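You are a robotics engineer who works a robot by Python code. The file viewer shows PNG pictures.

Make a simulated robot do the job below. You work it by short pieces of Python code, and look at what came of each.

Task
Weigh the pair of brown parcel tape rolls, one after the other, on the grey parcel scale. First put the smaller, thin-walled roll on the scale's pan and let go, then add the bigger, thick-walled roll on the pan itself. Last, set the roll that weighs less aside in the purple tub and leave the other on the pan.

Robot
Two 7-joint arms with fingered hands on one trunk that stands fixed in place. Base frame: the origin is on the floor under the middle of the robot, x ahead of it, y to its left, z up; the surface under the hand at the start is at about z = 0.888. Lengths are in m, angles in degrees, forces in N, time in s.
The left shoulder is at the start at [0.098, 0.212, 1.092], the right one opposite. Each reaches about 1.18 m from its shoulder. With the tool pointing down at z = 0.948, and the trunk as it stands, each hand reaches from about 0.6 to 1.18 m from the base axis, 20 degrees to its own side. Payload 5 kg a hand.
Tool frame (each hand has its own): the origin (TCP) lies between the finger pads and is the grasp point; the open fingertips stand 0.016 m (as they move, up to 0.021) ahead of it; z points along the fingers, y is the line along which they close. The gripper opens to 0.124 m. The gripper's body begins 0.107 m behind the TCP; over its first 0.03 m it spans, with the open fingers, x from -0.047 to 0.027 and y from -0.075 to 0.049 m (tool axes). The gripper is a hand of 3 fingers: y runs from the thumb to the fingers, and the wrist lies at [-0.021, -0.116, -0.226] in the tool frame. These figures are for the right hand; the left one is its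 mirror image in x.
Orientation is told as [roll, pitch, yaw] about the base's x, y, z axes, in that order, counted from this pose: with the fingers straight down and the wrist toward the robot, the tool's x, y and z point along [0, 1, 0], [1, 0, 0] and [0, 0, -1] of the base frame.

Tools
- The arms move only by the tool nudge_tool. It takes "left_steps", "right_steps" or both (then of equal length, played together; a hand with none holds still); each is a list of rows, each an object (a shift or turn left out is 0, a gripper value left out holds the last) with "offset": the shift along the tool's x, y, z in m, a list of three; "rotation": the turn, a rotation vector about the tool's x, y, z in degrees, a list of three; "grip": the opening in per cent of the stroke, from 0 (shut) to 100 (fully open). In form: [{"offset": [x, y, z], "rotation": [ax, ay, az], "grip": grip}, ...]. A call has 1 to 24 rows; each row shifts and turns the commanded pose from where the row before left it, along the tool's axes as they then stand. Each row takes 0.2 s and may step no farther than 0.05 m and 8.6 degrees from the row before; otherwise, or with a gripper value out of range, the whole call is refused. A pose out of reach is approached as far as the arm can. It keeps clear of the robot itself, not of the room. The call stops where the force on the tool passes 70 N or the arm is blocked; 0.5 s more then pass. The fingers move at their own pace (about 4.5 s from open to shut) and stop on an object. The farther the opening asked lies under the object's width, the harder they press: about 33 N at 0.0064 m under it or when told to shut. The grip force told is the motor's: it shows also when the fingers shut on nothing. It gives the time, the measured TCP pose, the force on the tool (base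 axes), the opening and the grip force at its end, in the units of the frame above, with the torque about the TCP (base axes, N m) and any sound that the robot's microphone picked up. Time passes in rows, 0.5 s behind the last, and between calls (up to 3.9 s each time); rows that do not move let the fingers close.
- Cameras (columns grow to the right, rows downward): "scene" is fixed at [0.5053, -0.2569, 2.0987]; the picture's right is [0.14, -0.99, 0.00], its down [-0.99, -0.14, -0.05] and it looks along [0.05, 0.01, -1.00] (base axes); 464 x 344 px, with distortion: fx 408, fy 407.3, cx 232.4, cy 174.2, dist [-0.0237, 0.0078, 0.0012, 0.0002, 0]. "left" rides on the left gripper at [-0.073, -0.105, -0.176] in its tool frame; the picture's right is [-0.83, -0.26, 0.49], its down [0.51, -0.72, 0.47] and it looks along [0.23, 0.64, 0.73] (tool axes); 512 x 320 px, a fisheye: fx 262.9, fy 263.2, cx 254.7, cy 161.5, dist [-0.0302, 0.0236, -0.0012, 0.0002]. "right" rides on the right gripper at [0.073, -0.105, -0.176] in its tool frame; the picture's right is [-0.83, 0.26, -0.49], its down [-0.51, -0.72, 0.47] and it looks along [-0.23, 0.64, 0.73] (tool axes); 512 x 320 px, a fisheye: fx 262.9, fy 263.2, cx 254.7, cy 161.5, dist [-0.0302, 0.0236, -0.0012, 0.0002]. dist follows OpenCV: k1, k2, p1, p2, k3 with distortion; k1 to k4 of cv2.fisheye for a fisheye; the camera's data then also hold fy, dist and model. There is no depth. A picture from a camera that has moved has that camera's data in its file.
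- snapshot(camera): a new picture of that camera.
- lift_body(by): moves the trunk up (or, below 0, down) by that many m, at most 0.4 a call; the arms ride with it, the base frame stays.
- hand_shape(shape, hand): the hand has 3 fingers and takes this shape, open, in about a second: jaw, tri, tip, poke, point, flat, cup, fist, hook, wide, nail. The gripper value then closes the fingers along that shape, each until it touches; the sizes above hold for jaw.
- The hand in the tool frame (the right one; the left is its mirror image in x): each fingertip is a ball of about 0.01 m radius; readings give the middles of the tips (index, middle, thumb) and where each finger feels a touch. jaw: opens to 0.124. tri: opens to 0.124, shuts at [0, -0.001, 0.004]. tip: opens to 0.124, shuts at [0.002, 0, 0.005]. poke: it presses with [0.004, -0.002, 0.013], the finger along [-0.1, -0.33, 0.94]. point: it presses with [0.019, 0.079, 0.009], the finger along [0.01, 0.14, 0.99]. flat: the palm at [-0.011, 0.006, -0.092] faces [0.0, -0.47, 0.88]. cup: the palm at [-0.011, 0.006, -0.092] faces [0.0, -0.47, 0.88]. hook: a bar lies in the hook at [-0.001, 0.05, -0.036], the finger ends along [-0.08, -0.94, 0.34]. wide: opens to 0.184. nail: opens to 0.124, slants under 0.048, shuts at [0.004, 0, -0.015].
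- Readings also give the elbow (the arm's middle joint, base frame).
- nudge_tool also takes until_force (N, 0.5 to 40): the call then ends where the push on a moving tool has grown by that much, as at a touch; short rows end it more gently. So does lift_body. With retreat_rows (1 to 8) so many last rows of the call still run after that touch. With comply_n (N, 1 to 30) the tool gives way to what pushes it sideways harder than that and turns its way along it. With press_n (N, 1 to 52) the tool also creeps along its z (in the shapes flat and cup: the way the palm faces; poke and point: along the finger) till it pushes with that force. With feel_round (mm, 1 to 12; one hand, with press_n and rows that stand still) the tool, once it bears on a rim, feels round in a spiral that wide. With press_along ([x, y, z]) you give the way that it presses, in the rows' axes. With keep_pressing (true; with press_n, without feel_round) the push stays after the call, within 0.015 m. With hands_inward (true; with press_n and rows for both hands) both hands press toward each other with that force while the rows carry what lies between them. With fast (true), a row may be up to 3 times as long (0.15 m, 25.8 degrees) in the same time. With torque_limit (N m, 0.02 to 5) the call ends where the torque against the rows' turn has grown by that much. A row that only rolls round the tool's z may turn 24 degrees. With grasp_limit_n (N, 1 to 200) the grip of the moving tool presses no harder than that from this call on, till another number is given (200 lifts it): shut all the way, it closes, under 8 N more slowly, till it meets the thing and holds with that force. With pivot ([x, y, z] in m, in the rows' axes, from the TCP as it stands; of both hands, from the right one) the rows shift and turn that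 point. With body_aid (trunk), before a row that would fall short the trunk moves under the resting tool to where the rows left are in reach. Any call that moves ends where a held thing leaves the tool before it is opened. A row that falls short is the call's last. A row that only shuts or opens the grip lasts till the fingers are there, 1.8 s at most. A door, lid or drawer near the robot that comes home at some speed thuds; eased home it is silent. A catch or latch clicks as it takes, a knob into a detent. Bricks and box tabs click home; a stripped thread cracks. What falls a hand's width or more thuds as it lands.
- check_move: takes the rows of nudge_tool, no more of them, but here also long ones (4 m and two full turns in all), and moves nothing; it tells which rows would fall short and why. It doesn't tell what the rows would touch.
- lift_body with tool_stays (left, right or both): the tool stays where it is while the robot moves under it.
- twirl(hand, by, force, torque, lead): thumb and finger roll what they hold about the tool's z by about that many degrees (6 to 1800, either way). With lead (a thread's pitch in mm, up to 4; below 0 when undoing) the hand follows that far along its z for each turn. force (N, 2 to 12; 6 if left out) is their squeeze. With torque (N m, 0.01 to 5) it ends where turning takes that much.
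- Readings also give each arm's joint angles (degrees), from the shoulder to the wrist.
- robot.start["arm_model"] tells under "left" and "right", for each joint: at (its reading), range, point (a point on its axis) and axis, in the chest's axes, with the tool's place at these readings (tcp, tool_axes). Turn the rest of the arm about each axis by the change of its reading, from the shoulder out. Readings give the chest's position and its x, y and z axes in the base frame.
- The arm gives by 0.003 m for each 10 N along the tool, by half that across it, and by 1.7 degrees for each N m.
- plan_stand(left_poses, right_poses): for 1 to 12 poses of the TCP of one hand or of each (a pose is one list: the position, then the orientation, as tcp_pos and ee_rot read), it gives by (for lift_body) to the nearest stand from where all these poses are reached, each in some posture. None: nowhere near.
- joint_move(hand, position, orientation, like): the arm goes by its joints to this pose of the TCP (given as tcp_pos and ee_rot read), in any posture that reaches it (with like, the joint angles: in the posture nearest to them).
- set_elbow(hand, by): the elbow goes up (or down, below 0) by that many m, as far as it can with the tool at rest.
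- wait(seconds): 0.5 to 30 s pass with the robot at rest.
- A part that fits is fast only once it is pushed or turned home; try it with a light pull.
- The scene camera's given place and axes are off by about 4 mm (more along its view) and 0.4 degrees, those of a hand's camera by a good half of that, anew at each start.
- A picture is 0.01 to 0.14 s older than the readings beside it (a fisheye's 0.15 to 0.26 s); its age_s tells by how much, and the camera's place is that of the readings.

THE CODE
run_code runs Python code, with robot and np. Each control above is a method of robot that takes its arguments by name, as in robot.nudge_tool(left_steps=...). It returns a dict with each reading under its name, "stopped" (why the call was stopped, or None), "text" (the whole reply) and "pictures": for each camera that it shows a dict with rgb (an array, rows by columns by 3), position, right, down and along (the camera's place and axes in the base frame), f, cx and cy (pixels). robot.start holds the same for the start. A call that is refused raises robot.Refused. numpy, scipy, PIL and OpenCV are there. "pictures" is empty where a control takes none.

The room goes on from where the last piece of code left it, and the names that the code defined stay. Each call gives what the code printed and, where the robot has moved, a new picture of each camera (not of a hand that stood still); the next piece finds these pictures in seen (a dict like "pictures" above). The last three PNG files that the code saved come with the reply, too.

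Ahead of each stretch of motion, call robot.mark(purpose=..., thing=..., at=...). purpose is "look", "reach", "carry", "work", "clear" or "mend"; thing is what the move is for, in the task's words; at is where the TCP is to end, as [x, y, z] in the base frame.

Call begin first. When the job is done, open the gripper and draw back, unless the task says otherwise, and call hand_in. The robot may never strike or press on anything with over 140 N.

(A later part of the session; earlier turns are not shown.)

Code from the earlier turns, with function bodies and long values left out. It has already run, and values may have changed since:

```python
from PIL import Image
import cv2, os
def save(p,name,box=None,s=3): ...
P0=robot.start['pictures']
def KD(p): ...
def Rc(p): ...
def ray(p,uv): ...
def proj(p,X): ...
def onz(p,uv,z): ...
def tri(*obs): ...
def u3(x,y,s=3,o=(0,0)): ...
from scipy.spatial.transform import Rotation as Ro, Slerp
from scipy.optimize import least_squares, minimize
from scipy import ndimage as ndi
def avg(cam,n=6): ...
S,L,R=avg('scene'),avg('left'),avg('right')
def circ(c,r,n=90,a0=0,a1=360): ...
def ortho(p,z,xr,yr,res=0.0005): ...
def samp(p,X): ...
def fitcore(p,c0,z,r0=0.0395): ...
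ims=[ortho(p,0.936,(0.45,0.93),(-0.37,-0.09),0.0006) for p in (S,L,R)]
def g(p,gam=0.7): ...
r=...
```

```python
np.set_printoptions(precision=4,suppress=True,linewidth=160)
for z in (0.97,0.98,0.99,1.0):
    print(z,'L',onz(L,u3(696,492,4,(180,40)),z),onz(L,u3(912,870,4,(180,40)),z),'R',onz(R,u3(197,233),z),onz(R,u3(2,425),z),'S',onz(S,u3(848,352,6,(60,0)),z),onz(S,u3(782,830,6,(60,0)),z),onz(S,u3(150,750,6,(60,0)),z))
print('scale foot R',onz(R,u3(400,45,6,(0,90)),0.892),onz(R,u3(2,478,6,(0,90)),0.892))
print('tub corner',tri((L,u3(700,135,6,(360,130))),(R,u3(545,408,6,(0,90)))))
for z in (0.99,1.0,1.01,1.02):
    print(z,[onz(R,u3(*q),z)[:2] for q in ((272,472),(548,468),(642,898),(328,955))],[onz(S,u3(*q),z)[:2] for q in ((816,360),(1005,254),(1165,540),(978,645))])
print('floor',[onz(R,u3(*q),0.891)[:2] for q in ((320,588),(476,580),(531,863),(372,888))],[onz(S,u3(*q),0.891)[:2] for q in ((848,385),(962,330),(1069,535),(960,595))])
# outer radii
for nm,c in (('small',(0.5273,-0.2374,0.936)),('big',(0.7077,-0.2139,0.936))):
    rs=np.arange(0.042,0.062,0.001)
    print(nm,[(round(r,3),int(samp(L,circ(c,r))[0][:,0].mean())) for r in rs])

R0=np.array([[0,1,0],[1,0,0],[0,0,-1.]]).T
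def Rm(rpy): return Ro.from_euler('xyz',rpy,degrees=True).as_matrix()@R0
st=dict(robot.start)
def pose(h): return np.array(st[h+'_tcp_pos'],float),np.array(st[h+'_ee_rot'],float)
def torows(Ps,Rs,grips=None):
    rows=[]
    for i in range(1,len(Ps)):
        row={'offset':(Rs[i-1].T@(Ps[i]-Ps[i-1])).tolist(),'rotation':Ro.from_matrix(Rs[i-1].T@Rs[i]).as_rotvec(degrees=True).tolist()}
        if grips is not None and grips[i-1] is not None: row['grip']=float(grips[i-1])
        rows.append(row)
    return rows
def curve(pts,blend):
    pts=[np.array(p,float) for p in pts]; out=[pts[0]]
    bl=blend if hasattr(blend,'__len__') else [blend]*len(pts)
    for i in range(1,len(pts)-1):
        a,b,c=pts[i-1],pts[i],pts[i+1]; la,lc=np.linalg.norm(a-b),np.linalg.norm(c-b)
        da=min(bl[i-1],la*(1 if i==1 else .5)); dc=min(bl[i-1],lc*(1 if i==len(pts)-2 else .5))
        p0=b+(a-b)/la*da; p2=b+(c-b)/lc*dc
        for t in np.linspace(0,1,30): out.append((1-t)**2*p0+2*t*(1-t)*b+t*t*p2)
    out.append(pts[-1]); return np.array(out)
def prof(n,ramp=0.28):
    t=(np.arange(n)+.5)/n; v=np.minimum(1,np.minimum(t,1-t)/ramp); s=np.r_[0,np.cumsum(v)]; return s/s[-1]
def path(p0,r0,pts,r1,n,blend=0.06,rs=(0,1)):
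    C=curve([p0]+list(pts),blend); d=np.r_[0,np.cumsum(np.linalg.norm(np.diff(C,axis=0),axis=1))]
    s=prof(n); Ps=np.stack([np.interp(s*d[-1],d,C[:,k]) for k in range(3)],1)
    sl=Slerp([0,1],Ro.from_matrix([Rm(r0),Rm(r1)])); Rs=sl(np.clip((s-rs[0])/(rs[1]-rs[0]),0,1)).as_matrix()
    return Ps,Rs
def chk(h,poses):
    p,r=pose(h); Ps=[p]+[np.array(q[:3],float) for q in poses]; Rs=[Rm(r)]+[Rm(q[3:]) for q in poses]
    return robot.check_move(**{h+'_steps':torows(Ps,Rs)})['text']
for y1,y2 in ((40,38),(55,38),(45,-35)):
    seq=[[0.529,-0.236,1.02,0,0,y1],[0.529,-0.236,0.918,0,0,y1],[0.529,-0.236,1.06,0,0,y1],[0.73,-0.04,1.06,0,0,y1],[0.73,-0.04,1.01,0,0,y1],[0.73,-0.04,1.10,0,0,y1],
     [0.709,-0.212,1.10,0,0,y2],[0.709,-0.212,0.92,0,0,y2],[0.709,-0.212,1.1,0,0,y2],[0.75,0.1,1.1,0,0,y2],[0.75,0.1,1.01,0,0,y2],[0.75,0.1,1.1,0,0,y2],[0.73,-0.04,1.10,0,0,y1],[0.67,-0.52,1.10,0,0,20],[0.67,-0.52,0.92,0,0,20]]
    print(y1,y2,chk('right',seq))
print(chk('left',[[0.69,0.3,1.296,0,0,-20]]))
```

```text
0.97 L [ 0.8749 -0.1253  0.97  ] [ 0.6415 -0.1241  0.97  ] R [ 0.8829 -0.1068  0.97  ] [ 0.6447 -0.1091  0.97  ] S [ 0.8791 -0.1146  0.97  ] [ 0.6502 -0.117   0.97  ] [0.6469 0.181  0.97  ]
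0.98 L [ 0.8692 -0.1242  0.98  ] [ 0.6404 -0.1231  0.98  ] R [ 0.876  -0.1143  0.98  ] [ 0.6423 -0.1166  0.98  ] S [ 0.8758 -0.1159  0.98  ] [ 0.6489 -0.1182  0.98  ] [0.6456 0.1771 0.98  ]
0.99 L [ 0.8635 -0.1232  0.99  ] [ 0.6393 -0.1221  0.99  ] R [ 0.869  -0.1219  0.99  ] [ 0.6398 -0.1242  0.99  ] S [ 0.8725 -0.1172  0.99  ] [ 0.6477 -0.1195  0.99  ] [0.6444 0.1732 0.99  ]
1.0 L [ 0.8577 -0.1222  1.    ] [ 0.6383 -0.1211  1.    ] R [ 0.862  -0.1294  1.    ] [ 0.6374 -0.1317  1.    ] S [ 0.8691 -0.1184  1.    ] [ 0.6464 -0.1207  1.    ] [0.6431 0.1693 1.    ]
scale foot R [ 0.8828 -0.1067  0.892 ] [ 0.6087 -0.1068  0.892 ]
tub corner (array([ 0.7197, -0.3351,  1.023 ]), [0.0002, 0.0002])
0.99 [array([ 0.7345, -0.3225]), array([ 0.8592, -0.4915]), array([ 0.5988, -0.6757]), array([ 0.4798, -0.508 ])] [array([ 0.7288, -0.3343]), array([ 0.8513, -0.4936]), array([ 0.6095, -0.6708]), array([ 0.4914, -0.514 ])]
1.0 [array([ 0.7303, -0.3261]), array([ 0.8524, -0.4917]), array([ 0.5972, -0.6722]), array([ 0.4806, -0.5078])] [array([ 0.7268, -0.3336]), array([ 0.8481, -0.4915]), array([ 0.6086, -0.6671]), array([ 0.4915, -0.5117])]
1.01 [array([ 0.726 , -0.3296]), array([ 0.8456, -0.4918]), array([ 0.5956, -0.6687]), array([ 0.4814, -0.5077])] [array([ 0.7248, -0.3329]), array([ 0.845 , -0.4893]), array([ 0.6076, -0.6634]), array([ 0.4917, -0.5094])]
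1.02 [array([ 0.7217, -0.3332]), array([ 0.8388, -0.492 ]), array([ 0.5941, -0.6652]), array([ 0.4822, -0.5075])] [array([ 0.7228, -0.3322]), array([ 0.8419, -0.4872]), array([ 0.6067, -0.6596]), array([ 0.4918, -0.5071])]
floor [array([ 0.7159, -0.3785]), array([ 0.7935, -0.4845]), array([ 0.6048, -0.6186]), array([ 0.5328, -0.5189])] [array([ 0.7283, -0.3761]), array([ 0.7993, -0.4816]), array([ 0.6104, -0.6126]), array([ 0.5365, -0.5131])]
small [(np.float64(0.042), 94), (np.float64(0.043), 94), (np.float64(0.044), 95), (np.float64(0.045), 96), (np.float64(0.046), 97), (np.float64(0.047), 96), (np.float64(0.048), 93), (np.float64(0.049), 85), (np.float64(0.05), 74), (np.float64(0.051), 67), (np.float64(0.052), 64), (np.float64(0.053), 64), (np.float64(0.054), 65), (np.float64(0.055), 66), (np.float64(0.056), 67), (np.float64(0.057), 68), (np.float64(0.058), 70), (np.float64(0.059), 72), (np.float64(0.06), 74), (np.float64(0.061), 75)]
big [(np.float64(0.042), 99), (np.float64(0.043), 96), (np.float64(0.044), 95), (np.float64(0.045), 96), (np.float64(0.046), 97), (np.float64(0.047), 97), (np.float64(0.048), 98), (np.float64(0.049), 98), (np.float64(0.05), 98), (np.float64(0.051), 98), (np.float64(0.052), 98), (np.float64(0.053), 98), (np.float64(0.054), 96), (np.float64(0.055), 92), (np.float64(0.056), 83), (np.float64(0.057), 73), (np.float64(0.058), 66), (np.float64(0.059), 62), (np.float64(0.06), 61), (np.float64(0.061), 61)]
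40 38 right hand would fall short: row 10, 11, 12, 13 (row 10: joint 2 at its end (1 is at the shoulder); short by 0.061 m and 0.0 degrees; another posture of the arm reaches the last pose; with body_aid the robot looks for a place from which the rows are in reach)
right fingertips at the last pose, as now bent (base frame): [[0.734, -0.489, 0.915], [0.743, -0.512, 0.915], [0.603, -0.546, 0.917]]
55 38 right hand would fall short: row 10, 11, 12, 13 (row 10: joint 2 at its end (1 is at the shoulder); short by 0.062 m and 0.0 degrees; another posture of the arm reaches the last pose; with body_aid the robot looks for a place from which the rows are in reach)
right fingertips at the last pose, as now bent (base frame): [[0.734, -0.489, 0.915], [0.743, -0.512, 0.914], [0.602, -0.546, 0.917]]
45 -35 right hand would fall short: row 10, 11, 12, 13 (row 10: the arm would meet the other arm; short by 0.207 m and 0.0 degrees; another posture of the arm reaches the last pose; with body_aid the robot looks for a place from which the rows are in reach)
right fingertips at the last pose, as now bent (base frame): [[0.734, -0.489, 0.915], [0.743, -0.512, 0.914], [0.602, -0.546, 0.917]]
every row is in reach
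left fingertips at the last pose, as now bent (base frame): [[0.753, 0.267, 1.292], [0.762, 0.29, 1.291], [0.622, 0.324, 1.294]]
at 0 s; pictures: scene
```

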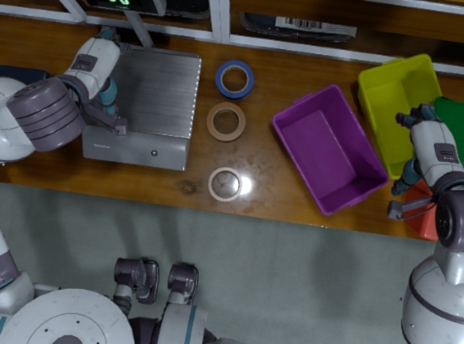

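```python
def chk2(rp,lp):
    out={}
    lp=lp+[lp[-1]]*(len(rp)-len(lp))
    for h,poses in (('right',rp),('left',lp)):
        p,r=pose(h); Ps=[p]+[np.array(q[:3],float) for q in poses]; Rs=[Rm(r)]+[Rm(q[3:]) for q in poses]
        out[h+'_steps']=torows(Ps,Rs)
    return robot.check_move(**out)
LP=[[0.67,0.33,1.296,0,0,-25]]
for y1,y2,y3 in ((40,38,38),(50,38,55),(50,38,70),(50,-35,30)):
    seq=[[0.529,-0.236,1.02,0,0,y1],[0.529,-0.236,0.918,0,0,y1],[0.529,-0.236,1.06,0,0,y1],[0.73,-0.04,1.06,0,0,y1],[0.73,-0.04,1.01,0,0,y1],[0.73,-0.04,1.10,0,0,y1],
     [0.709,-0.212,1.10,0,0,y2],[0.709,-0.212,0.92,0,0,y2],[0.709,-0.212,1.1,0,0,y2],[0.73,0.09,1.1,0,0,y3],[0.73,0.09,1.01,0,0,y3],[0.73,0.09,1.1,0,0,y3],[0.73,-0.04,1.10,0,0,y1],[0.662,-0.50,1.10,0,0,37],[0.662,-0.50,0.92,0,0,37]]
    r=chk2(seq,LP); print(y1,y2,y3,r['text'])
print({k:v for k,v in r.items() if k!='text'})
def campose(h,pos,rpy):
    p=dict(P0[h]); Rs=Rm(robot.start[h+'_ee_rot']); t=np.array(robot.start[h+'_tcp_pos']); M=Rm(rpy)@Rs.T
    p['position']=np.array(pos)+M@(p['position']-t)
    for k in ('right','down','along'): p[k]=M@p[k]
    return p
print('g glyph',tri((L,u3(160,312,4,(180,40))),(S,u3(405,18,6,(60,0)))))
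print('disp corners',tri((L,u3(385,280,4,(180,40))),(S,u3(620,92,6,(60,0)))))
for lp in ([0.69,0.3,1.296,0,0,0],[0.67,0.33,1.296,0,0,-25],[0.64,0.30,1.296,0,0,-20],[0.64,0.30,1.33,0,0,-15],[0.64,0.28,1.33,0,-10,-15]):
    c=campose('left',lp[:3],lp[3:]); print(lp,c['position'],proj(c,[[0.9,0.08,1.25],[0.9,-0.03,1.25],[0.75,0.025,0.99],[0.709,-0.212,0.936]]).round().tolist())

def fk(h,q,s=None):
    s=s or st; m=robot.start['arm_model'][h]; T=np.eye(4); pts=[]
    for a,pt,ax,qi in zip(m['at'],m['point'],m['axis'],q):
        pts.append((T@np.r_[pt,1])[:3]); Rr=Ro.from_rotvec(np.array(ax)/np.linalg.norm(ax)*np.radians(qi-a)).as_matrix()
        A=np.eye(4); A[:3,:3]=Rr; A[:3,3]=np.array(pt)-Rr@pt; T=T@A
    C=np.array(s['chest axes']).T; c=np.array(s['chest position'])
    return c+C@(T@np.r_[m['tcp'],1])[:3], C@T[:3,:3]@np.array(m['tool_axes']).T, np.array(pts)@C.T+c
print(fk('right',st['right_joint angles']))
print(fk('left',st['left_joint angles']))
```

```text
40 38 38 right hand would fall short: row 10, 11, 12 (row 10: joint 2 at its end (1 is at the shoulder); short by 0.043 m and 0.0 degrees; another posture of the arm reaches the last pose; with body_aid the robot looks for a place from which the rows are in reach)
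left fingertips at the last pose, as now bent (base frame): [[0.73, 0.291, 1.292], [0.74, 0.314, 1.291], [0.604, 0.36, 1.294]]
right fingertips at the last pose, as now bent (base frame): [[0.714, -0.452, 0.915], [0.73, -0.471, 0.914], [0.605, -0.545, 0.917]]
50 38 55 right hand would fall short: row 10, 11, 12 (row 10: joint 2 at its end (1 is at the shoulder); short by 0.037 m and 2.0 degrees; another posture of the arm reaches the last pose; with body_aid the robot looks for a place from which the rows are in reach)
left fingertips at the last pose, as now bent (base frame): [[0.73, 0.291, 1.292], [0.74, 0.314, 1.291], [0.604, 0.36, 1.294]]
right fingertips at the last pose, as now bent (base frame): [[0.714, -0.452, 0.915], [0.729, -0.471, 0.914], [0.605, -0.545, 0.917]]
50 38 70 right hand would fall short: row 10, 11, 12 (row 10: joint 2 at its end (1 is at the shoulder); short by 0.041 m and 4.0 degrees; another posture of the arm reaches the last pose; with body_aid the robot looks for a place from which the rows are in reach)
left fingertips at the last pose, as now bent (base frame): [[0.73, 0.291, 1.292], [0.74, 0.314, 1.291], [0.604, 0.36, 1.294]]
right fingertips at the last pose, as now bent (base frame): [[0.714, -0.452, 0.915], [0.729, -0.471, 0.914], [0.605, -0.545, 0.917]]
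50 -35 30 right hand would fall short: row 10, 11, 12 (row 10: joint 2 at its end (1 is at the shoulder); short by 0.066 m and 14.0 degrees; another posture of the arm reaches the last pose; with body_aid the robot looks for a place from which the rows are in reach)
left fingertips at the last pose, as now bent (base frame): [[0.73, 0.291, 1.292], [0.74, 0.314, 1.291], [0.604, 0.36, 1.294]]
right fingertips at the last pose, as now bent (base frame): [[0.714, -0.452, 0.915], [0.729, -0.471, 0.914], [0.605, -0.545, 0.917]]
{'stopped': None, 'right hand would fall short': 'row 10, 11, 12 (row 10: joint 2 at its end (1 is at the shoulder); short by 0.066 m and 14.0 degrees; another posture of the arm reaches the last pose; with body_aid the robot looks for a place from which the rows are in reach)', 'left fingertips at the last pose, as now bent (base frame)': [[0.73, 0.291, 1.292], [0.74, 0.314, 1.291], [0.604, 0.36, 1.294]], 'right fingertips at the last pose, as now bent (base frame)': [[0.714, -0.452, 0.915], [0.729, -0.471, 0.914], [0.605, -0.545, 0.917]], 'pictures': {}}
g glyph (array([0.8841, 0.023 , 1.2541]), [0.0005, 0.0005])
disp corners (array([ 0.8873, -0.0473,  1.2063]), [0.0021, 0.0021])
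[0.69, 0.3, 1.296, 0, 0, 0] [0.583  0.2257 1.4714] [[354.0, 28.0], [406.0, 0.0], [441.0, 164.0], [518.0, 135.0]]
[0.67, 0.33, 1.296, 0, 0, -25] [0.5416 0.3079 1.4714] [[280.0, 32.0], [314.0, -0.0], [391.0, 124.0], [443.0, 79.0]]
[0.64, 0.3, 1.296, 0, 0, -20] [0.514  0.2668 1.4714] [[273.0, 34.0], [312.0, 2.0], [384.0, 131.0], [445.0, 87.0]]
[0.64, 0.3, 1.33, 0, 0, -15] [0.5174 0.2559 1.5054] [[296.0, 43.0], [336.0, 12.0], [396.0, 142.0], [459.0, 102.0]]
[0.64, 0.28, 1.33, 0, -10, -15] [0.4896 0.2434 1.4842] [[304.0, 74.0], [343.0, 43.0], [406.0, 173.0], [472.0, 131.0]]
(array([ 0.6243, -0.5742,  1.3137]), array([[ 0.0004,  1.    ,  0.0008],
       [ 1.    , -0.0005,  0.0002],
       [ 0.0002,  0.0008, -1.    ]]), array([[ 0.0979, -0.1287,  1.092 ],
       [ 0.0979, -0.2124,  1.092 ],
       [ 0.0973, -0.3417,  1.1544],
       [ 0.1275, -0.6355,  1.3163],
       [ 0.2481, -0.645 ,  1.3976],
       [ 0.5083, -0.5956,  1.539 ],
       [ 0.5415, -0.5956,  1.4952]]))
(array([ 0.6933, -0.    ,  1.297 ]), array([[-0.    ,  1.    ,  0.0008],
       [ 1.    ,  0.    ,  0.0007],
       [ 0.0007,  0.0008, -1.    ]]), array([[0.0979, 0.1272, 1.092 ],
       [0.0979, 0.211 , 1.092 ],
       [0.2231, 0.2671, 1.1344],
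       [0.5202, 0.3699, 1.2552],
       [0.5601, 0.2659, 1.3493],
       [0.5774, 0.0211, 1.5224],
       [0.6105, 0.0211, 1.4785]]))
at 0 s; pictures: scene
```

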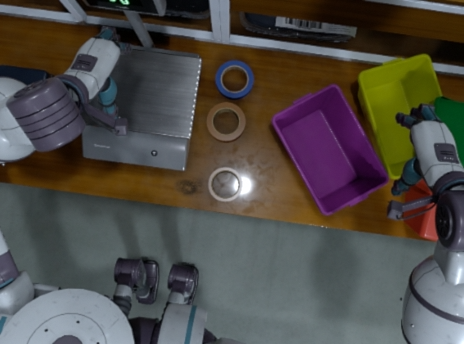

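```python
def ik(h,pos,rpy,q0,ez=None,w=1e-4):
    m=robot.start['arm_model'][h]; lo,hi=np.array(m['range']).T; Rt=Rm(rpy) if np.ndim(rpy)==1 else rpy
    def f(q):
        p,Rr,pts=fk(h,q); e=[*(p-pos),*(0.3*Ro.from_matrix(Rr@Rt.T).as_rotvec()),*(w*np.radians(q-q0))]
        if ez is not None: e.append(0.1*(pts[3][2]-ez))
        return e
    r=least_squares(f,np.clip(q0,lo+.01,hi-.01),bounds=(lo,hi),x_scale=50,max_nfev=60)
    return r.x,np.linalg.norm(r.fun[:6]),fk(h,r.x)[2][3]
np.set_printoptions(precision=3,suppress=True,linewidth=160)
def simulate(h,poses,q=None,start=None,n=10):
    q=np.array(st[h+'_joint angles'] if q is None else q,float); p,r=start or pose(h)
    for t in poses:
        Ps,Rs=path(p,r,[t[:3]],t[3:],n)
        for a,b in zip(Ps[1:],Rs[1:]): q,e,el=ik(h,a,b,q,w=3e-3)
        print(t,q.round(),round(e,4),el); p,r=np.array(t[:3]),t[3:]
    return q
y1,y2,y3=45,38,38
seq=[[0.529,-0.236,1.02,0,0,y1],[0.529,-0.236,0.918,0,0,y1],[0.529,-0.236,1.06,0,0,y1],[0.73,-0.04,1.06,0,0,y1],[0.73,-0.04,1.01,0,0,y1],[0.73,-0.04,1.10,0,0,y1],
     [0.709,-0.212,1.10,0,0,y2],[0.709,-0.212,0.92,0,0,y2],[0.709,-0.212,1.1,0,0,y2],[0.73,0.09,1.1,0,0,y3],[0.73,0.09,1.01,0,0,y3],[0.73,0.09,1.1,0,0,y3],[0.73,-0.04,1.10,0,0,y1],[0.662,-0.50,1.10,0,0,37],[0.662,-0.50,0.92,0,0,37]]
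simulate('right',seq)
for t in (seq[0],seq[1],seq[4],seq[7],seq[10],seq[14]):
    print(t)
    for ez in (1.0,1.1,1.2,1.3,1.4):
        q,e,el=ik('right',np.array(t[:3]),t[3:],np.array([140,50,60,100,-40,-50,-40.]),ez); print('   ',q.round(),round(e,4),el)
```

```text
[0.529, -0.236, 1.02, 0, 0, 45] [ 24. 108.  29. 136. 108. -51.   9.] 0.0 [ 0.164 -0.661  1.249]
[0.529, -0.236, 0.918, 0, 0, 45] [ 16. 107.  22. 140.  93. -42.  14.] 0.0 [ 0.181 -0.666  1.223]
[0.529, -0.236, 1.06, 0, 0, 45] [ 25. 110.  32. 134. 114. -54.   8.] 0.0 [ 0.16  -0.656  1.263]
[0.73, -0.04, 1.06, 0, 0, 45] [ -3. 146.  47. 108. 121. -36.  11.] 0.0 [ 0.376 -0.455  1.398]
[0.73, -0.04, 1.01, 0, 0, 45] [ -5. 147.  45. 110. 115. -31.  15.] 0.0 [ 0.391 -0.452  1.387]
[0.73, -0.04, 1.1, 0, 0, 45] [ -2. 146.  51. 105. 123. -41.  10.] 0.0 [ 0.37 -0.46  1.4 ]
[0.709, -0.212, 1.1, 0, 0, 38] [  5. 128.  43. 110. 119. -47.   5.] 0.0 [ 0.282 -0.572  1.351]
[0.709, -0.212, 0.92, 0, 0, 38] [ -4. 129.  33. 117. 101. -29.  15.] 0.0 [ 0.325 -0.571  1.316]
[0.709, -0.212, 1.1, 0, 0, 38] [  5. 128.  43. 110. 119. -47.   5.] 0.0 [ 0.282 -0.572  1.35 ]
[0.73, 0.09, 1.1, 0, 0, 38] [-32. 147.  90. 106.  88. -63.  40.] 0.0289 [ 0.487 -0.443  1.252]
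[0.73, 0.09, 1.01, 0, 0, 38] [-40. 147.  90. 109.  79. -62.  44.] 0.0211 [ 0.506 -0.443  1.195]
[0.73, 0.09, 1.1, 0, 0, 38] [-32. 147.  90. 106.  88. -63.  40.] 0.0289 [ 0.487 -0.443  1.252]
[0.73, -0.04, 1.1, 0, 0, 45] [-33. 137.  92. 105.  97. -66.  21.] 0.0 [ 0.448 -0.511  1.228]
[0.662, -0.5, 1.1, 0, 0, 37] [-33.  98.  95.  99. 109. -80. -17.] 0.0 [ 0.194 -0.681  1.133]
[0.662, -0.5, 0.92, 0, 0, 37] [-44.  92.  86. 106. 105. -61. -22.] 0.0 [ 0.154 -0.689  1.1  ]
[0.529, -0.236, 1.02, 0, 0, 45]
    [ 170.  -23.  119.  131.  -94.  -99. -140.] 0.0961 [ 0.435 -0.054  1.394]
    [ 170.  -23.  119.  131.  -94.  -99. -140.] 0.0961 [ 0.435 -0.054  1.394]
    [ 170.  -23.  119.  131.  -94.  -99. -140.] 0.0961 [ 0.435 -0.054  1.394]
    [ 170.  -23.  119.  131.  -94.  -99. -140.] 0.0961 [ 0.435 -0.054  1.394]
    [ 170.  -23.  119.  131.  -94.  -99. -140.] 0.0961 [ 0.435 -0.054  1.394]
[0.529, -0.236, 0.918, 0, 0, 45]
    [ 170.  -23.  132.  137.  -84.  -85. -147.] 0.0526 [ 0.438 -0.05   1.388]
    [ 170.  -23.  132.  137.  -84.  -85. -147.] 0.0526 [ 0.438 -0.05   1.388]
    [ 170.  -23.  132.  137.  -84.  -85. -147.] 0.0526 [ 0.438 -0.05   1.388]
    [ 170.  -23.  132.  137.  -84.  -85. -147.] 0.0526 [ 0.438 -0.05   1.388]
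    [ 170.  -23.  132.  137.  -84.  -85. -147.] 0.0526 [ 0.438 -0.05   1.388]
[0.73, -0.04, 1.01, 0, 0, 45]
    [109.  36. -50. 110.  73. -88.  19.] 0.0 [ 0.492 -0.471  1.   ]
    [125.  43. -71. 110.  82. -73.  23.] 0.0 [ 0.472 -0.513  1.1  ]
    [143.  45. -94. 110.  90. -59.  24.] 0.0 [ 0.448 -0.522  1.2  ]
    [ 161.   41. -117.  110.  101.  -44.   22.] 0.0 [ 0.42  -0.501  1.3  ]
    [ 170.   36. -129.  110.  109.  -36.   19.] 0.0002 [ 0.402 -0.474  1.355]
[0.709, -0.212, 0.92, 0, 0, 38]
    [ 170.  -23.  143.  113.  -82.  -68. -119.] 0.036 [ 0.44  -0.046  1.384]
    [ 170.  -23.  143.  113.  -82.  -68. -119.] 0.036 [ 0.44  -0.046  1.384]
    [ 170.  -23.  143.  113.  -82.  -68. -119.] 0.036 [ 0.44  -0.046  1.384]
    [ 170.  -23.  143.  113.  -82.  -68. -119.] 0.036 [ 0.44  -0.046  1.384]
    [ 170.  -23.  143.  113.  -82.  -68. -119.] 0.036 [ 0.44  -0.046  1.384]
[0.73, 0.09, 1.01, 0, 0, 38]
    [112.  21. -54. 106.  61. -93.  34.] 0.0 [ 0.546 -0.358  1.   ]
    [125.  28. -72. 106.  71. -79.  40.] 0.0 [ 0.538 -0.404  1.1  ]
    [140.  30. -90. 106.  80. -65.  44.] 0.0 [ 0.517 -0.419  1.2  ]
    [ 156.   28. -109.  106.   89.  -51.   45.] 0.0 [ 0.486 -0.404  1.3  ]
    [ 170.   21. -127.  106.  101.  -35.   43.] 0.0 [ 0.442 -0.354  1.395]
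[0.662, -0.5, 0.92, 0, 0, 37]
    [ 129.  -13.   87.  106.  -64. -115. -122.] 0.002 [ 0.572 -0.143  1.121]
    [ 129.  -12.   87.  106.  -64. -115. -123.] 0.0004 [ 0.572 -0.144  1.123]
    [ 140.  -12.   98.  106.  -73. -105. -127.] 0.0 [ 0.561 -0.148  1.2  ]
    [ 153.   -8.  112.  106.  -83.  -91. -130.] 0.0 [ 0.529 -0.175  1.3  ]
    [ 169.    0.  128.  106.  -97.  -72. -130.] 0.0 [ 0.464 -0.244  1.4  ]
at 0 s; pictures: none, as the robot has not moved
```

```python
LP=[[0.64,0.30,1.32,0,-8,-15]]
for y1,y2,y3,pb in ((40,35,35,(0.712,0.04)),(40,35,35,(0.712,0.055)),(40,35,45,(0.712,0.055)),(40,35,45,(0.712,0.07)),(35,35,35,(0.712,0.03))):
    seq=[[0.529,-0.236,1.02,0,0,y1],[0.529,-0.236,0.915,0,0,y1],[0.529,-0.236,1.06,0,0,y1],[0.79,-0.058,1.06,0,0,y2],[0.79,-0.058,1.01,0,0,y2],[0.79,-0.058,1.08,0,0,y2],
     [0.709,-0.212,1.08,0,0,y2],[0.709,-0.212,0.92,0,0,y2],[0.709,-0.212,1.1,0,0,y2],[*pb,1.1,0,0,y3],[*pb,1.01,0,0,y3],[*pb,1.08,0,0,y3],[0.79,-0.058,1.08,0,0,y2],[0.662,-0.50,1.10,0,0,37],[0.662,-0.50,0.915,0,0,37]]
    r=chk2(seq,LP); print(y1,y2,y3,pb,r['text'].split('\n')[0])
# other branch
q0=np.array(st['right_joint angles'])
for ez in (1.12,1.16,1.2):
    q1,e,el=ik('right',np.array([0.529,-0.236,1.02]),[0,0,45],np.array([160,70,-110,136,100,-70,10.]),ez); print(q1.round(),e,el)
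for t in np.linspace(0,1,7):
    p,Rr,pts=fk('right',q0+(q1-q0)*t); print(p,Ro.from_matrix(Rr@R0.T).as_euler('xyz',degrees=True).round(),pts[3])
```

```text
40 35 35 (0.712, 0.04) every row is in reach
40 35 35 (0.712, 0.055) right hand would fall short: row 10 (row 10: joint 2 at its end (1 is at the shoulder); short by 0.004 m and 0.0 degrees; another posture of the arm reaches the last pose; with body_aid the robot looks for a place from which the rows are in reach)
40 35 45 (0.712, 0.055) every row is in reach
40 35 45 (0.712, 0.07) right hand would fall short: row 10, 11, 12 (row 10: joint 2 at its end (1 is at the shoulder); short by 0.013 m and 1.0 degrees; another posture of the arm reaches the last pose; with body_aid the robot looks for a place from which the rows are in reach)
35 35 35 (0.712, 0.03) every row is in reach
[135.  80. -75. 136. 100. -69.  14.] 5.0085574889257155e-08 [ 0.213 -0.677  1.12 ]
[ 166.   80. -108.  136.  102.  -63.   13.] 1.800410359127539e-08 [ 0.196 -0.677  1.16 ]
[ 170.   79. -113.  136.  102.  -63.   13.] 0.0003938894701553899 [ 0.195 -0.676  1.166]
[ 0.624 -0.574  1.314] [ 0. -0. -0.] [ 0.127 -0.635  1.316]
[ 0.578 -0.614  1.243] [ 3. -1. -2.] [ 0.067 -0.662  1.258]
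[ 0.568 -0.593  1.161] [ 8. -1.  2.] [ 0.05  -0.68   1.188]
[ 0.58  -0.516  1.097] [11. -2. 10.] [ 0.072 -0.69   1.132]
[ 0.587 -0.408  1.061] [11. -4. 22.] [ 0.118 -0.692  1.107]
[ 0.57  -0.305  1.041] [ 6. -3. 34.] [ 0.167 -0.686  1.12 ]
[ 0.529 -0.236  1.02 ] [-0.  0. 45.] [ 0.195 -0.676  1.166]
at 0 s; pictures: scene
```

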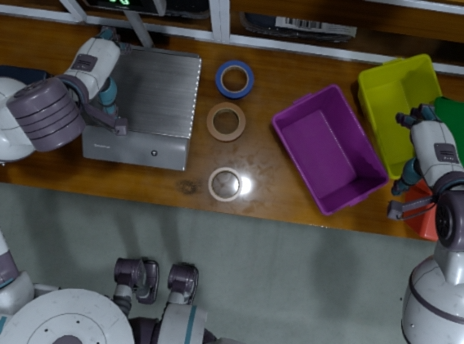

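```python
np.set_printoptions(precision=4,suppress=True,linewidth=160)
def lim(rows): return round(max(np.linalg.norm(r.get('offset',[0])) for r in rows),4),round(max(np.linalg.norm(r.get('rotation',[0])) for r in rows),2)
def run(**kw):
    r=robot.nudge_tool(**kw); st.update(r); print(r['text']); return r
lp=[0.68,0.26,1.30,0,-8,-12]
c=campose('left',lp[:3],lp[3:]); print(proj(c,[[0.885,0.10,1.255],[0.885,-0.04,1.255],[0.712,0.045,0.99],[0.709,-0.212,0.936]]).round().tolist())
n=15
lrows=torows(*path(*pose('left'),[lp[:3]],lp[3:],n))
rrows=torows(*path(*pose('right'),[[0.529,-0.236,1.08],[0.529,-0.236,0.99]],[0,0,40],n,blend=0.09,rs=(0,0.92)))
print(lim(lrows),lim(rrows))
t=robot.check_move(left_steps=lrows,right_steps=rrows)['text']; print(t)
if t.startswith('every'):
    robot.mark(purpose='reach',thing='smaller, thin-walled brown tape roll',at=[0.529,-0.236,0.913])
    r=run(left_steps=lrows,right_steps=rrows)
    L1,R1=avg('left',4),avg('right',4)
    save(g(L1),'l1.png',s=3); save(g(R1),'r1.png',s=3)
```

```text
[[299.0, 71.0], [359.0, 27.0], [421.0, 197.0], [487.0, 134.0]]
(np.float64(0.024), np.float64(1.34)) (np.float64(0.046), np.float64(4.01))
every row is in reach
left fingertips at the last pose, as now bent (base frame): [[0.747, 0.236, 1.306], [0.752, 0.26, 1.305], [0.61, 0.274, 1.288]]
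right fingertips at the last pose, as now bent (base frame): [[0.579, -0.185, 0.985], [0.595, -0.203, 0.984], [0.475, -0.283, 0.987]]
time: 3.4
left_tcp_pos: [0.6793, 0.2588, 1.2993]
left_ee_rot: [-0.2, -8.0, -12.0]
left_wrist_force: [0.4, -0.3, 0.4]
left_torque: [0.01, -0.01, 0.03]
left_opening: 0.1234
left_gripper_force: 0.0
left_shape: jaw
left_fingertips: [[-0.0083, 0.0712, 0.004], [0.0158, 0.0704, 0.0049], [-0.0001, -0.0714, 0.0016]]
left_joint angles: [145.2, 55.7, -58.6, 105.5, 85.2, -97.2, 37.3]
left_elbow: [0.3701, 0.5892, 1.2052]
right_tcp_pos: [0.5316, -0.2353, 0.9875]
right_ee_rot: [-0.2, -0.2, 39.9]
right_wrist_force: [0.1, 0.1, 0.8]
right_torque: [-0.02, -0.02, -0.01]
right_opening: 0.1239
right_gripper_force: 0.0
right_shape: jaw
right_fingertips: [[0.0088, 0.0708, 0.003], [-0.0159, 0.0725, 0.0052], [0.0003, -0.0717, 0.0025]]
right_joint angles: [22.9, 108.5, 25.4, 138.5, 99.3, -48.3, 18.4]
right_elbow: [0.1675, -0.6614, 1.2427]
left joints allow a turn about the tool's z of: [120.0, -60.0]
right joints allow a turn about the tool's z of: [20.0, -200.0]
trunk travel left (down, up): [-0.281, 0.283]
chest position: [0.0817, -0.0008, 1.1034]
chest axes: [[0.8101, 0.0001, -0.5863], [-0.0001, 1.0, 0.0001], [0.5863, 0.0, 0.8101]]
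at 3 s; pictures: scene, right, left, l1.png, r1.png
```

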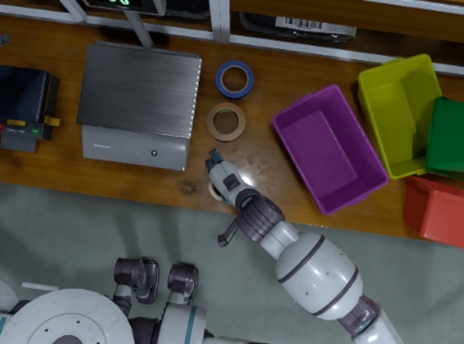

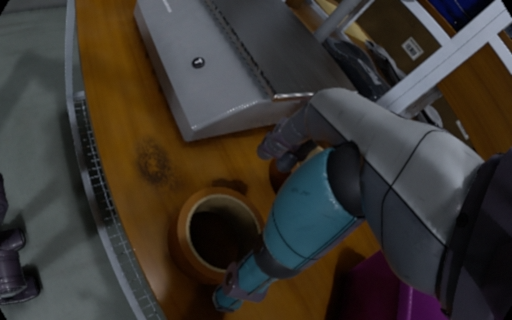

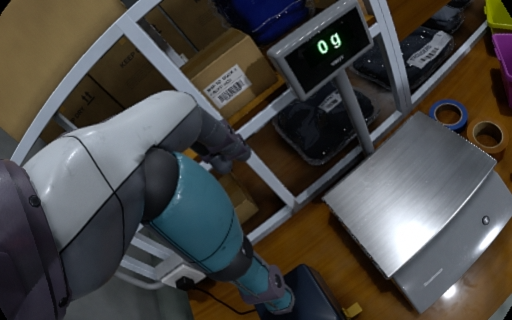

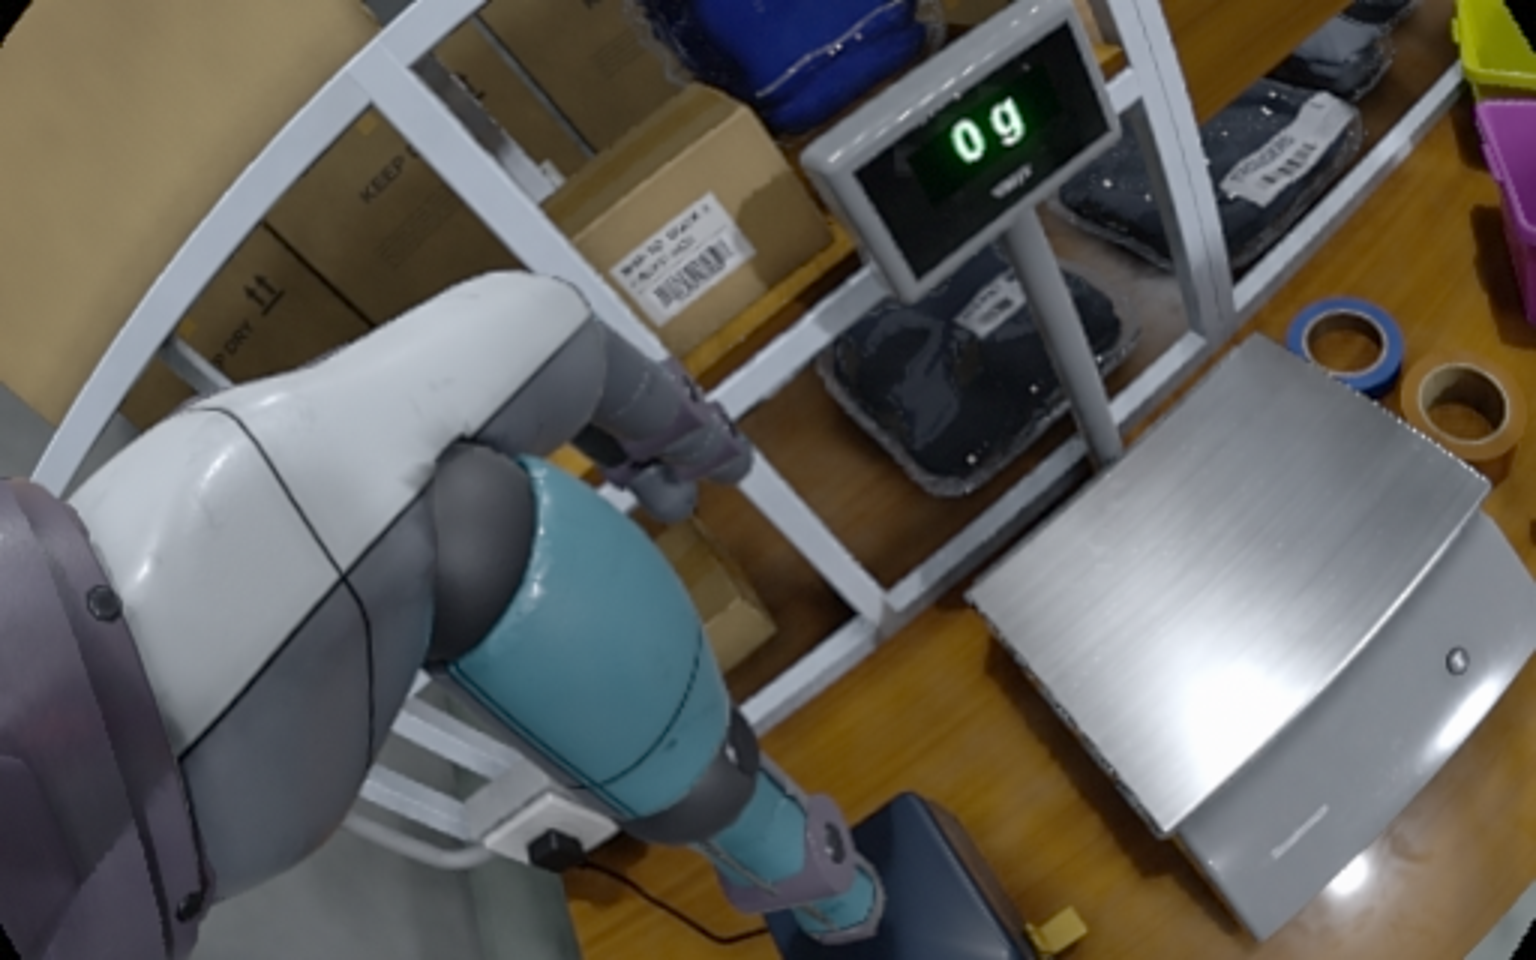

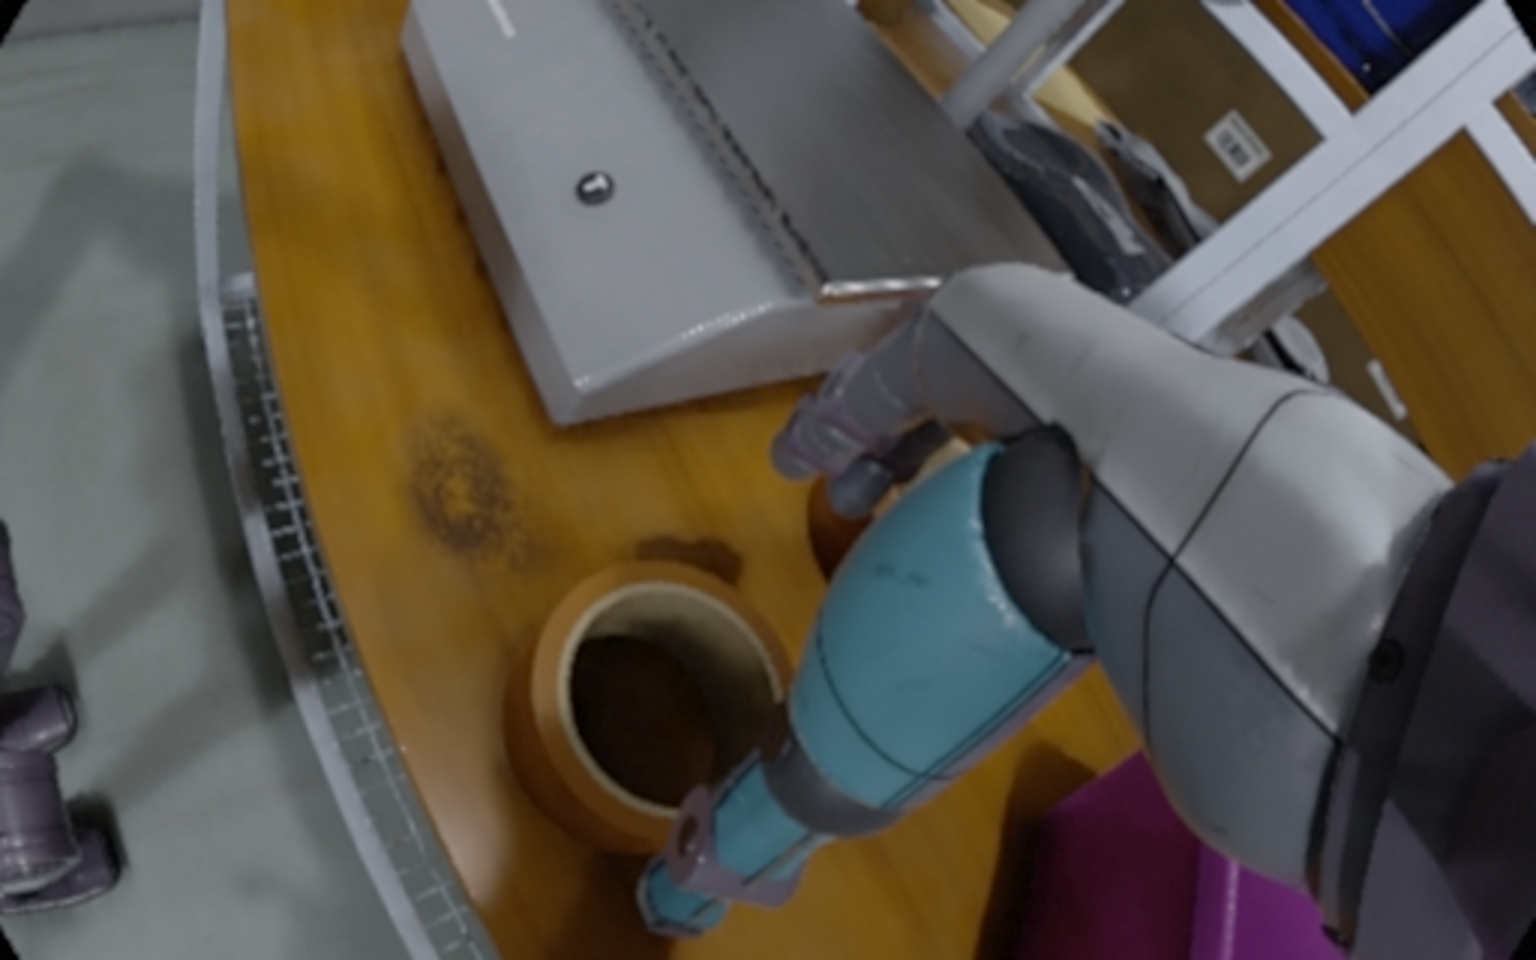

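```python
def tcp_from_cam(h,p):
    p0=P0[h]; M=Rc(p).T@Rc(p0); U,_,Vt=np.linalg.svd(M); M=U@Vt
    Rr=M@Rm(robot.start[h+'_ee_rot']); t=np.array(p['position'])-M@(p0['position']-np.array(robot.start[h+'_tcp_pos']))
    return t,Ro.from_matrix(Rr@R0.T).as_euler('xyz',degrees=True)
print(tcp_from_cam('right',R1),tcp_from_cam('right',seen['right']))
s_=robot.snapshot(camera='right'); print(s_['text']); print(tcp_from_cam('right',s_['pictures']['right']))
R1=avg('right',4); L1=avg('left',4)
for z in (0.932,0.936,0.940): print(z,fitcore(R1,(0.529,-0.236),z),fitcore(R,(0.529,-0.236),z),'big L1',fitcore(L1,(0.709,-0.212),z),fitcore(L,(0.709,-0.212),z),fitcore(R,(0.709,-0.212),z))
print('pan near right',tri((R1,u3(825,286)),(L,u3(912,870,4,(180,40))),(L1,u3(1490,485))))
print('pan far right',tri((R,u3(197,233)),(L,u3(696,492,4,(180,40))),(L1,u3(1258,333))))
print('pan left',onz(L1,u3(966,594),0.99),onz(L1,u3(1163,832),0.99))
print('knot',tri((R1,u3(462,490)),(L,u3(460,1115,6,(360,130)))))
def overlay(p,curves,name,box=None,s=4):
    im=np.clip(g(p)['rgb'],0,255).astype(np.uint8); box=box or (0,0,im.shape[1],im.shape[0])
    im=cv2.resize(im[box[1]:box[3],box[0]:box[2]],None,fx=s,fy=s,interpolation=cv2.INTER_CUBIC)
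    for X in curves:
        uv=(np.atleast_2d(proj(p,X))-box[:2]+.5)*s-.5
        for u,v in uv: cv2.circle(im,(int(round(u)),int(round(v))),1,(0,255,0),-1)
    Image.fromarray(im).save(name)
c=fitcore(R1,(0.529,-0.236),0.936)[0]
t,rpy=tcp_from_cam('right',R1); tips=t+np.array(st['right_fingertips'])@Rm(rpy).T
overlay(R1,[circ((c[0],c[1],0.936),0.0495),circ((c[0],c[1],0.888),0.0495),circ((c[0],c[1],0.888),0.038),tips],'ov.png',(150,120,330,320),5)
```

```text
(array([ 0.5311, -0.2355,  0.9866]), array([-0.0615, -0.0615, 39.9728])) (array([ 0.5311, -0.2355,  0.9866]), array([-0.0615, -0.0615, 39.9728]))
taken
(array([ 0.5311, -0.2355,  0.9866]), array([-0.0615, -0.0615, 39.9728]))
0.932 (array([ 0.5282, -0.2335,  0.0391]), np.float64(42.4)) (array([ 0.5304, -0.2333,  0.0395]), np.float64(51.3)) big L1 (array([ 0.7104, -0.2191,  0.04  ]), np.float64(48.0)) (array([ 0.7086, -0.2149,  0.0398]), np.float64(55.3)) (array([ 0.7116, -0.2098,  0.0395]), np.float64(38.1))
0.936 (array([ 0.526 , -0.2338,  0.0384]), np.float64(42.5)) (array([ 0.5303, -0.2352,  0.0392]), np.float64(51.6)) big L1 (array([ 0.7091, -0.2158,  0.0397]), np.float64(48.3)) (array([ 0.7077, -0.2139,  0.0395]), np.float64(55.5)) (array([ 0.7102, -0.2118,  0.0392]), np.float64(38.5))
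0.94 (array([ 0.5239, -0.234 ,  0.0377]), np.float64(42.6)) (array([ 0.5302, -0.2371,  0.039 ]), np.float64(52.0)) big L1 (array([ 0.7077, -0.2125,  0.0394]), np.float64(48.5)) (array([ 0.7068, -0.2128,  0.0392]), np.float64(55.6)) (array([ 0.7088, -0.2139,  0.0389]), np.float64(38.8))
pan near right (array([ 0.6377, -0.1215,  0.9896]), [0.0032, 0.0018, 0.0018])
pan far right (array([ 0.8646, -0.1236,  0.9912]), [0.0029, 0.0017, 0.0013])
pan left [0.8654 0.1922 0.99  ] [0.6391 0.1912 0.99  ]
knot (array([ 0.5048, -0.13  ,  0.8954]), [0.0035, 0.0035])
at 3 s; pictures: ov.png
```

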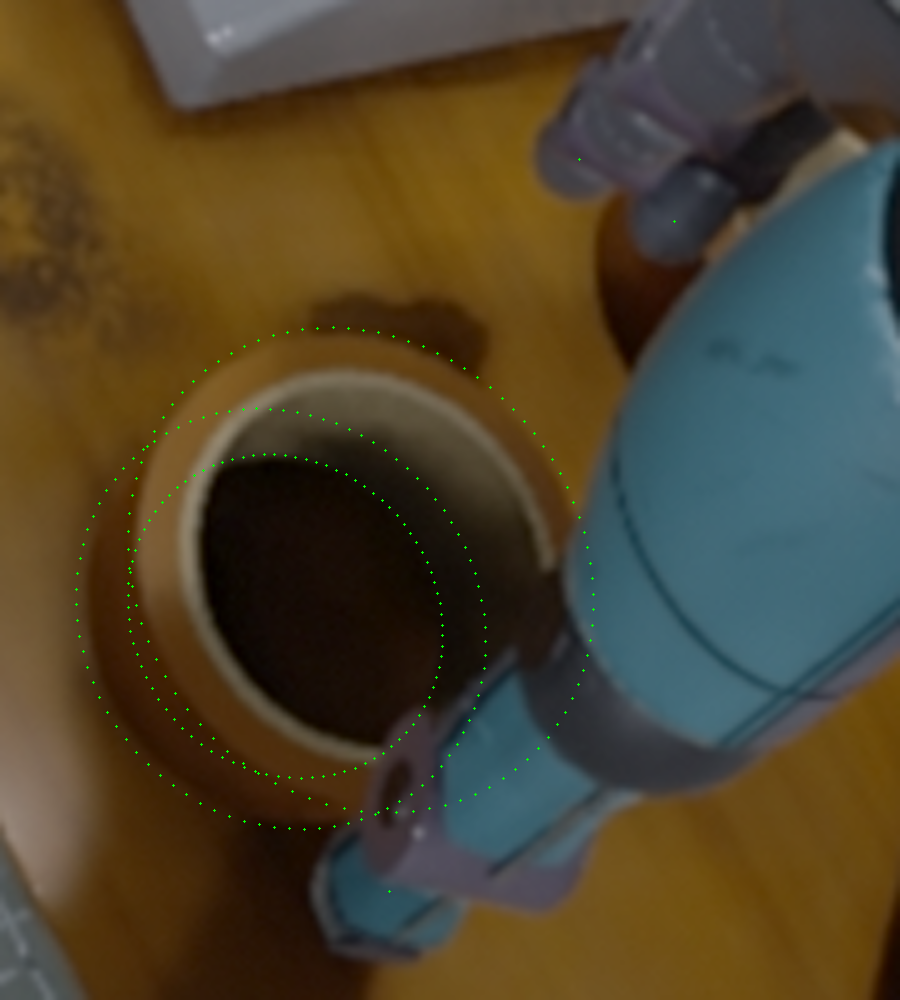

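```python
def now(h): return tcp_from_cam(h,robot.snapshot(camera=h)['pictures'][h])
tg=[0.528,-0.2337,0.919]
rows=torows(*path(*now('right'),[tg],[0,0,40],5))+[{'grip':68},{}]
robot.mark(purpose='reach',thing='smaller, thin-walled brown tape roll',at=tg)
r=run(right_steps=rows,grasp_limit_n=20)
R2=avg('right',3); save(g(R2),'r2.png',box=(130,60,400,320),s=4); print(now('right'))
```

```text
time: 6.4
left_tcp_pos: [0.6796, 0.2601, 1.2999]
left_ee_rot: [-0.1, -8.0, -12.0]
left_wrist_force: [-0.4, 0.5, 0.3]
left_mean force: [0.21, -0.29, -0.11]
left_torque: [-0.02, 0.04, 0.01]
left_opening: 0.1234
left_gripper_force: 0.1
left_shape: jaw
left_fingertips: [[-0.0083, 0.0712, 0.004], [0.0158, 0.0704, 0.0049], [-0.0001, -0.0714, 0.0016]]
left_joint angles: [145.2, 55.7, -58.6, 105.5, 85.3, -97.3, 37.3]
left_elbow: [0.3693, 0.5896, 1.2067]
right_tcp_pos: [0.5275, -0.2351, 0.9207]
right_ee_rot: [-0.3, 0.1, 39.9]
right_wrist_force: [0.0, 0.3, -0.5]
right_mean force: [-0.34, -0.42, 1.08]
right_torque: [-0.08, 0.02, 0.01]
right_opening: 0.0956
right_gripper_force: 19.9
right_shape: jaw
right_fingertips: [[0.0093, 0.0579, 0.0053], [-0.0157, 0.0553, 0.005], [0.0011, -0.0536, 0.004]]
right_touch: [[0.0079, 0.0507, 0.0061], [-0.0144, 0.0485, 0.0045], [0.001, -0.0445, 0.004]]
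right_joint angles: [17.7, 107.6, 20.9, 141.1, 87.8, -43.4, 23.1]
right_elbow: [0.1811, -0.6624, 1.2296]
right joints allow a turn about the tool's z of: [10.0, -210.0]
trunk travel left (down, up): [-0.281, 0.283]
chest position: [0.0817, -0.0007, 1.1034]
chest axes: [[0.8101, 0.0, -0.5863], [0.0, 1.0, 0.0], [0.5863, 0.0, 0.8101]]
(array([ 0.5272, -0.2351,  0.9218]), array([-0.0571,  0.0801, 39.8276]))
at 6 s; pictures: scene, right, r2.png
```

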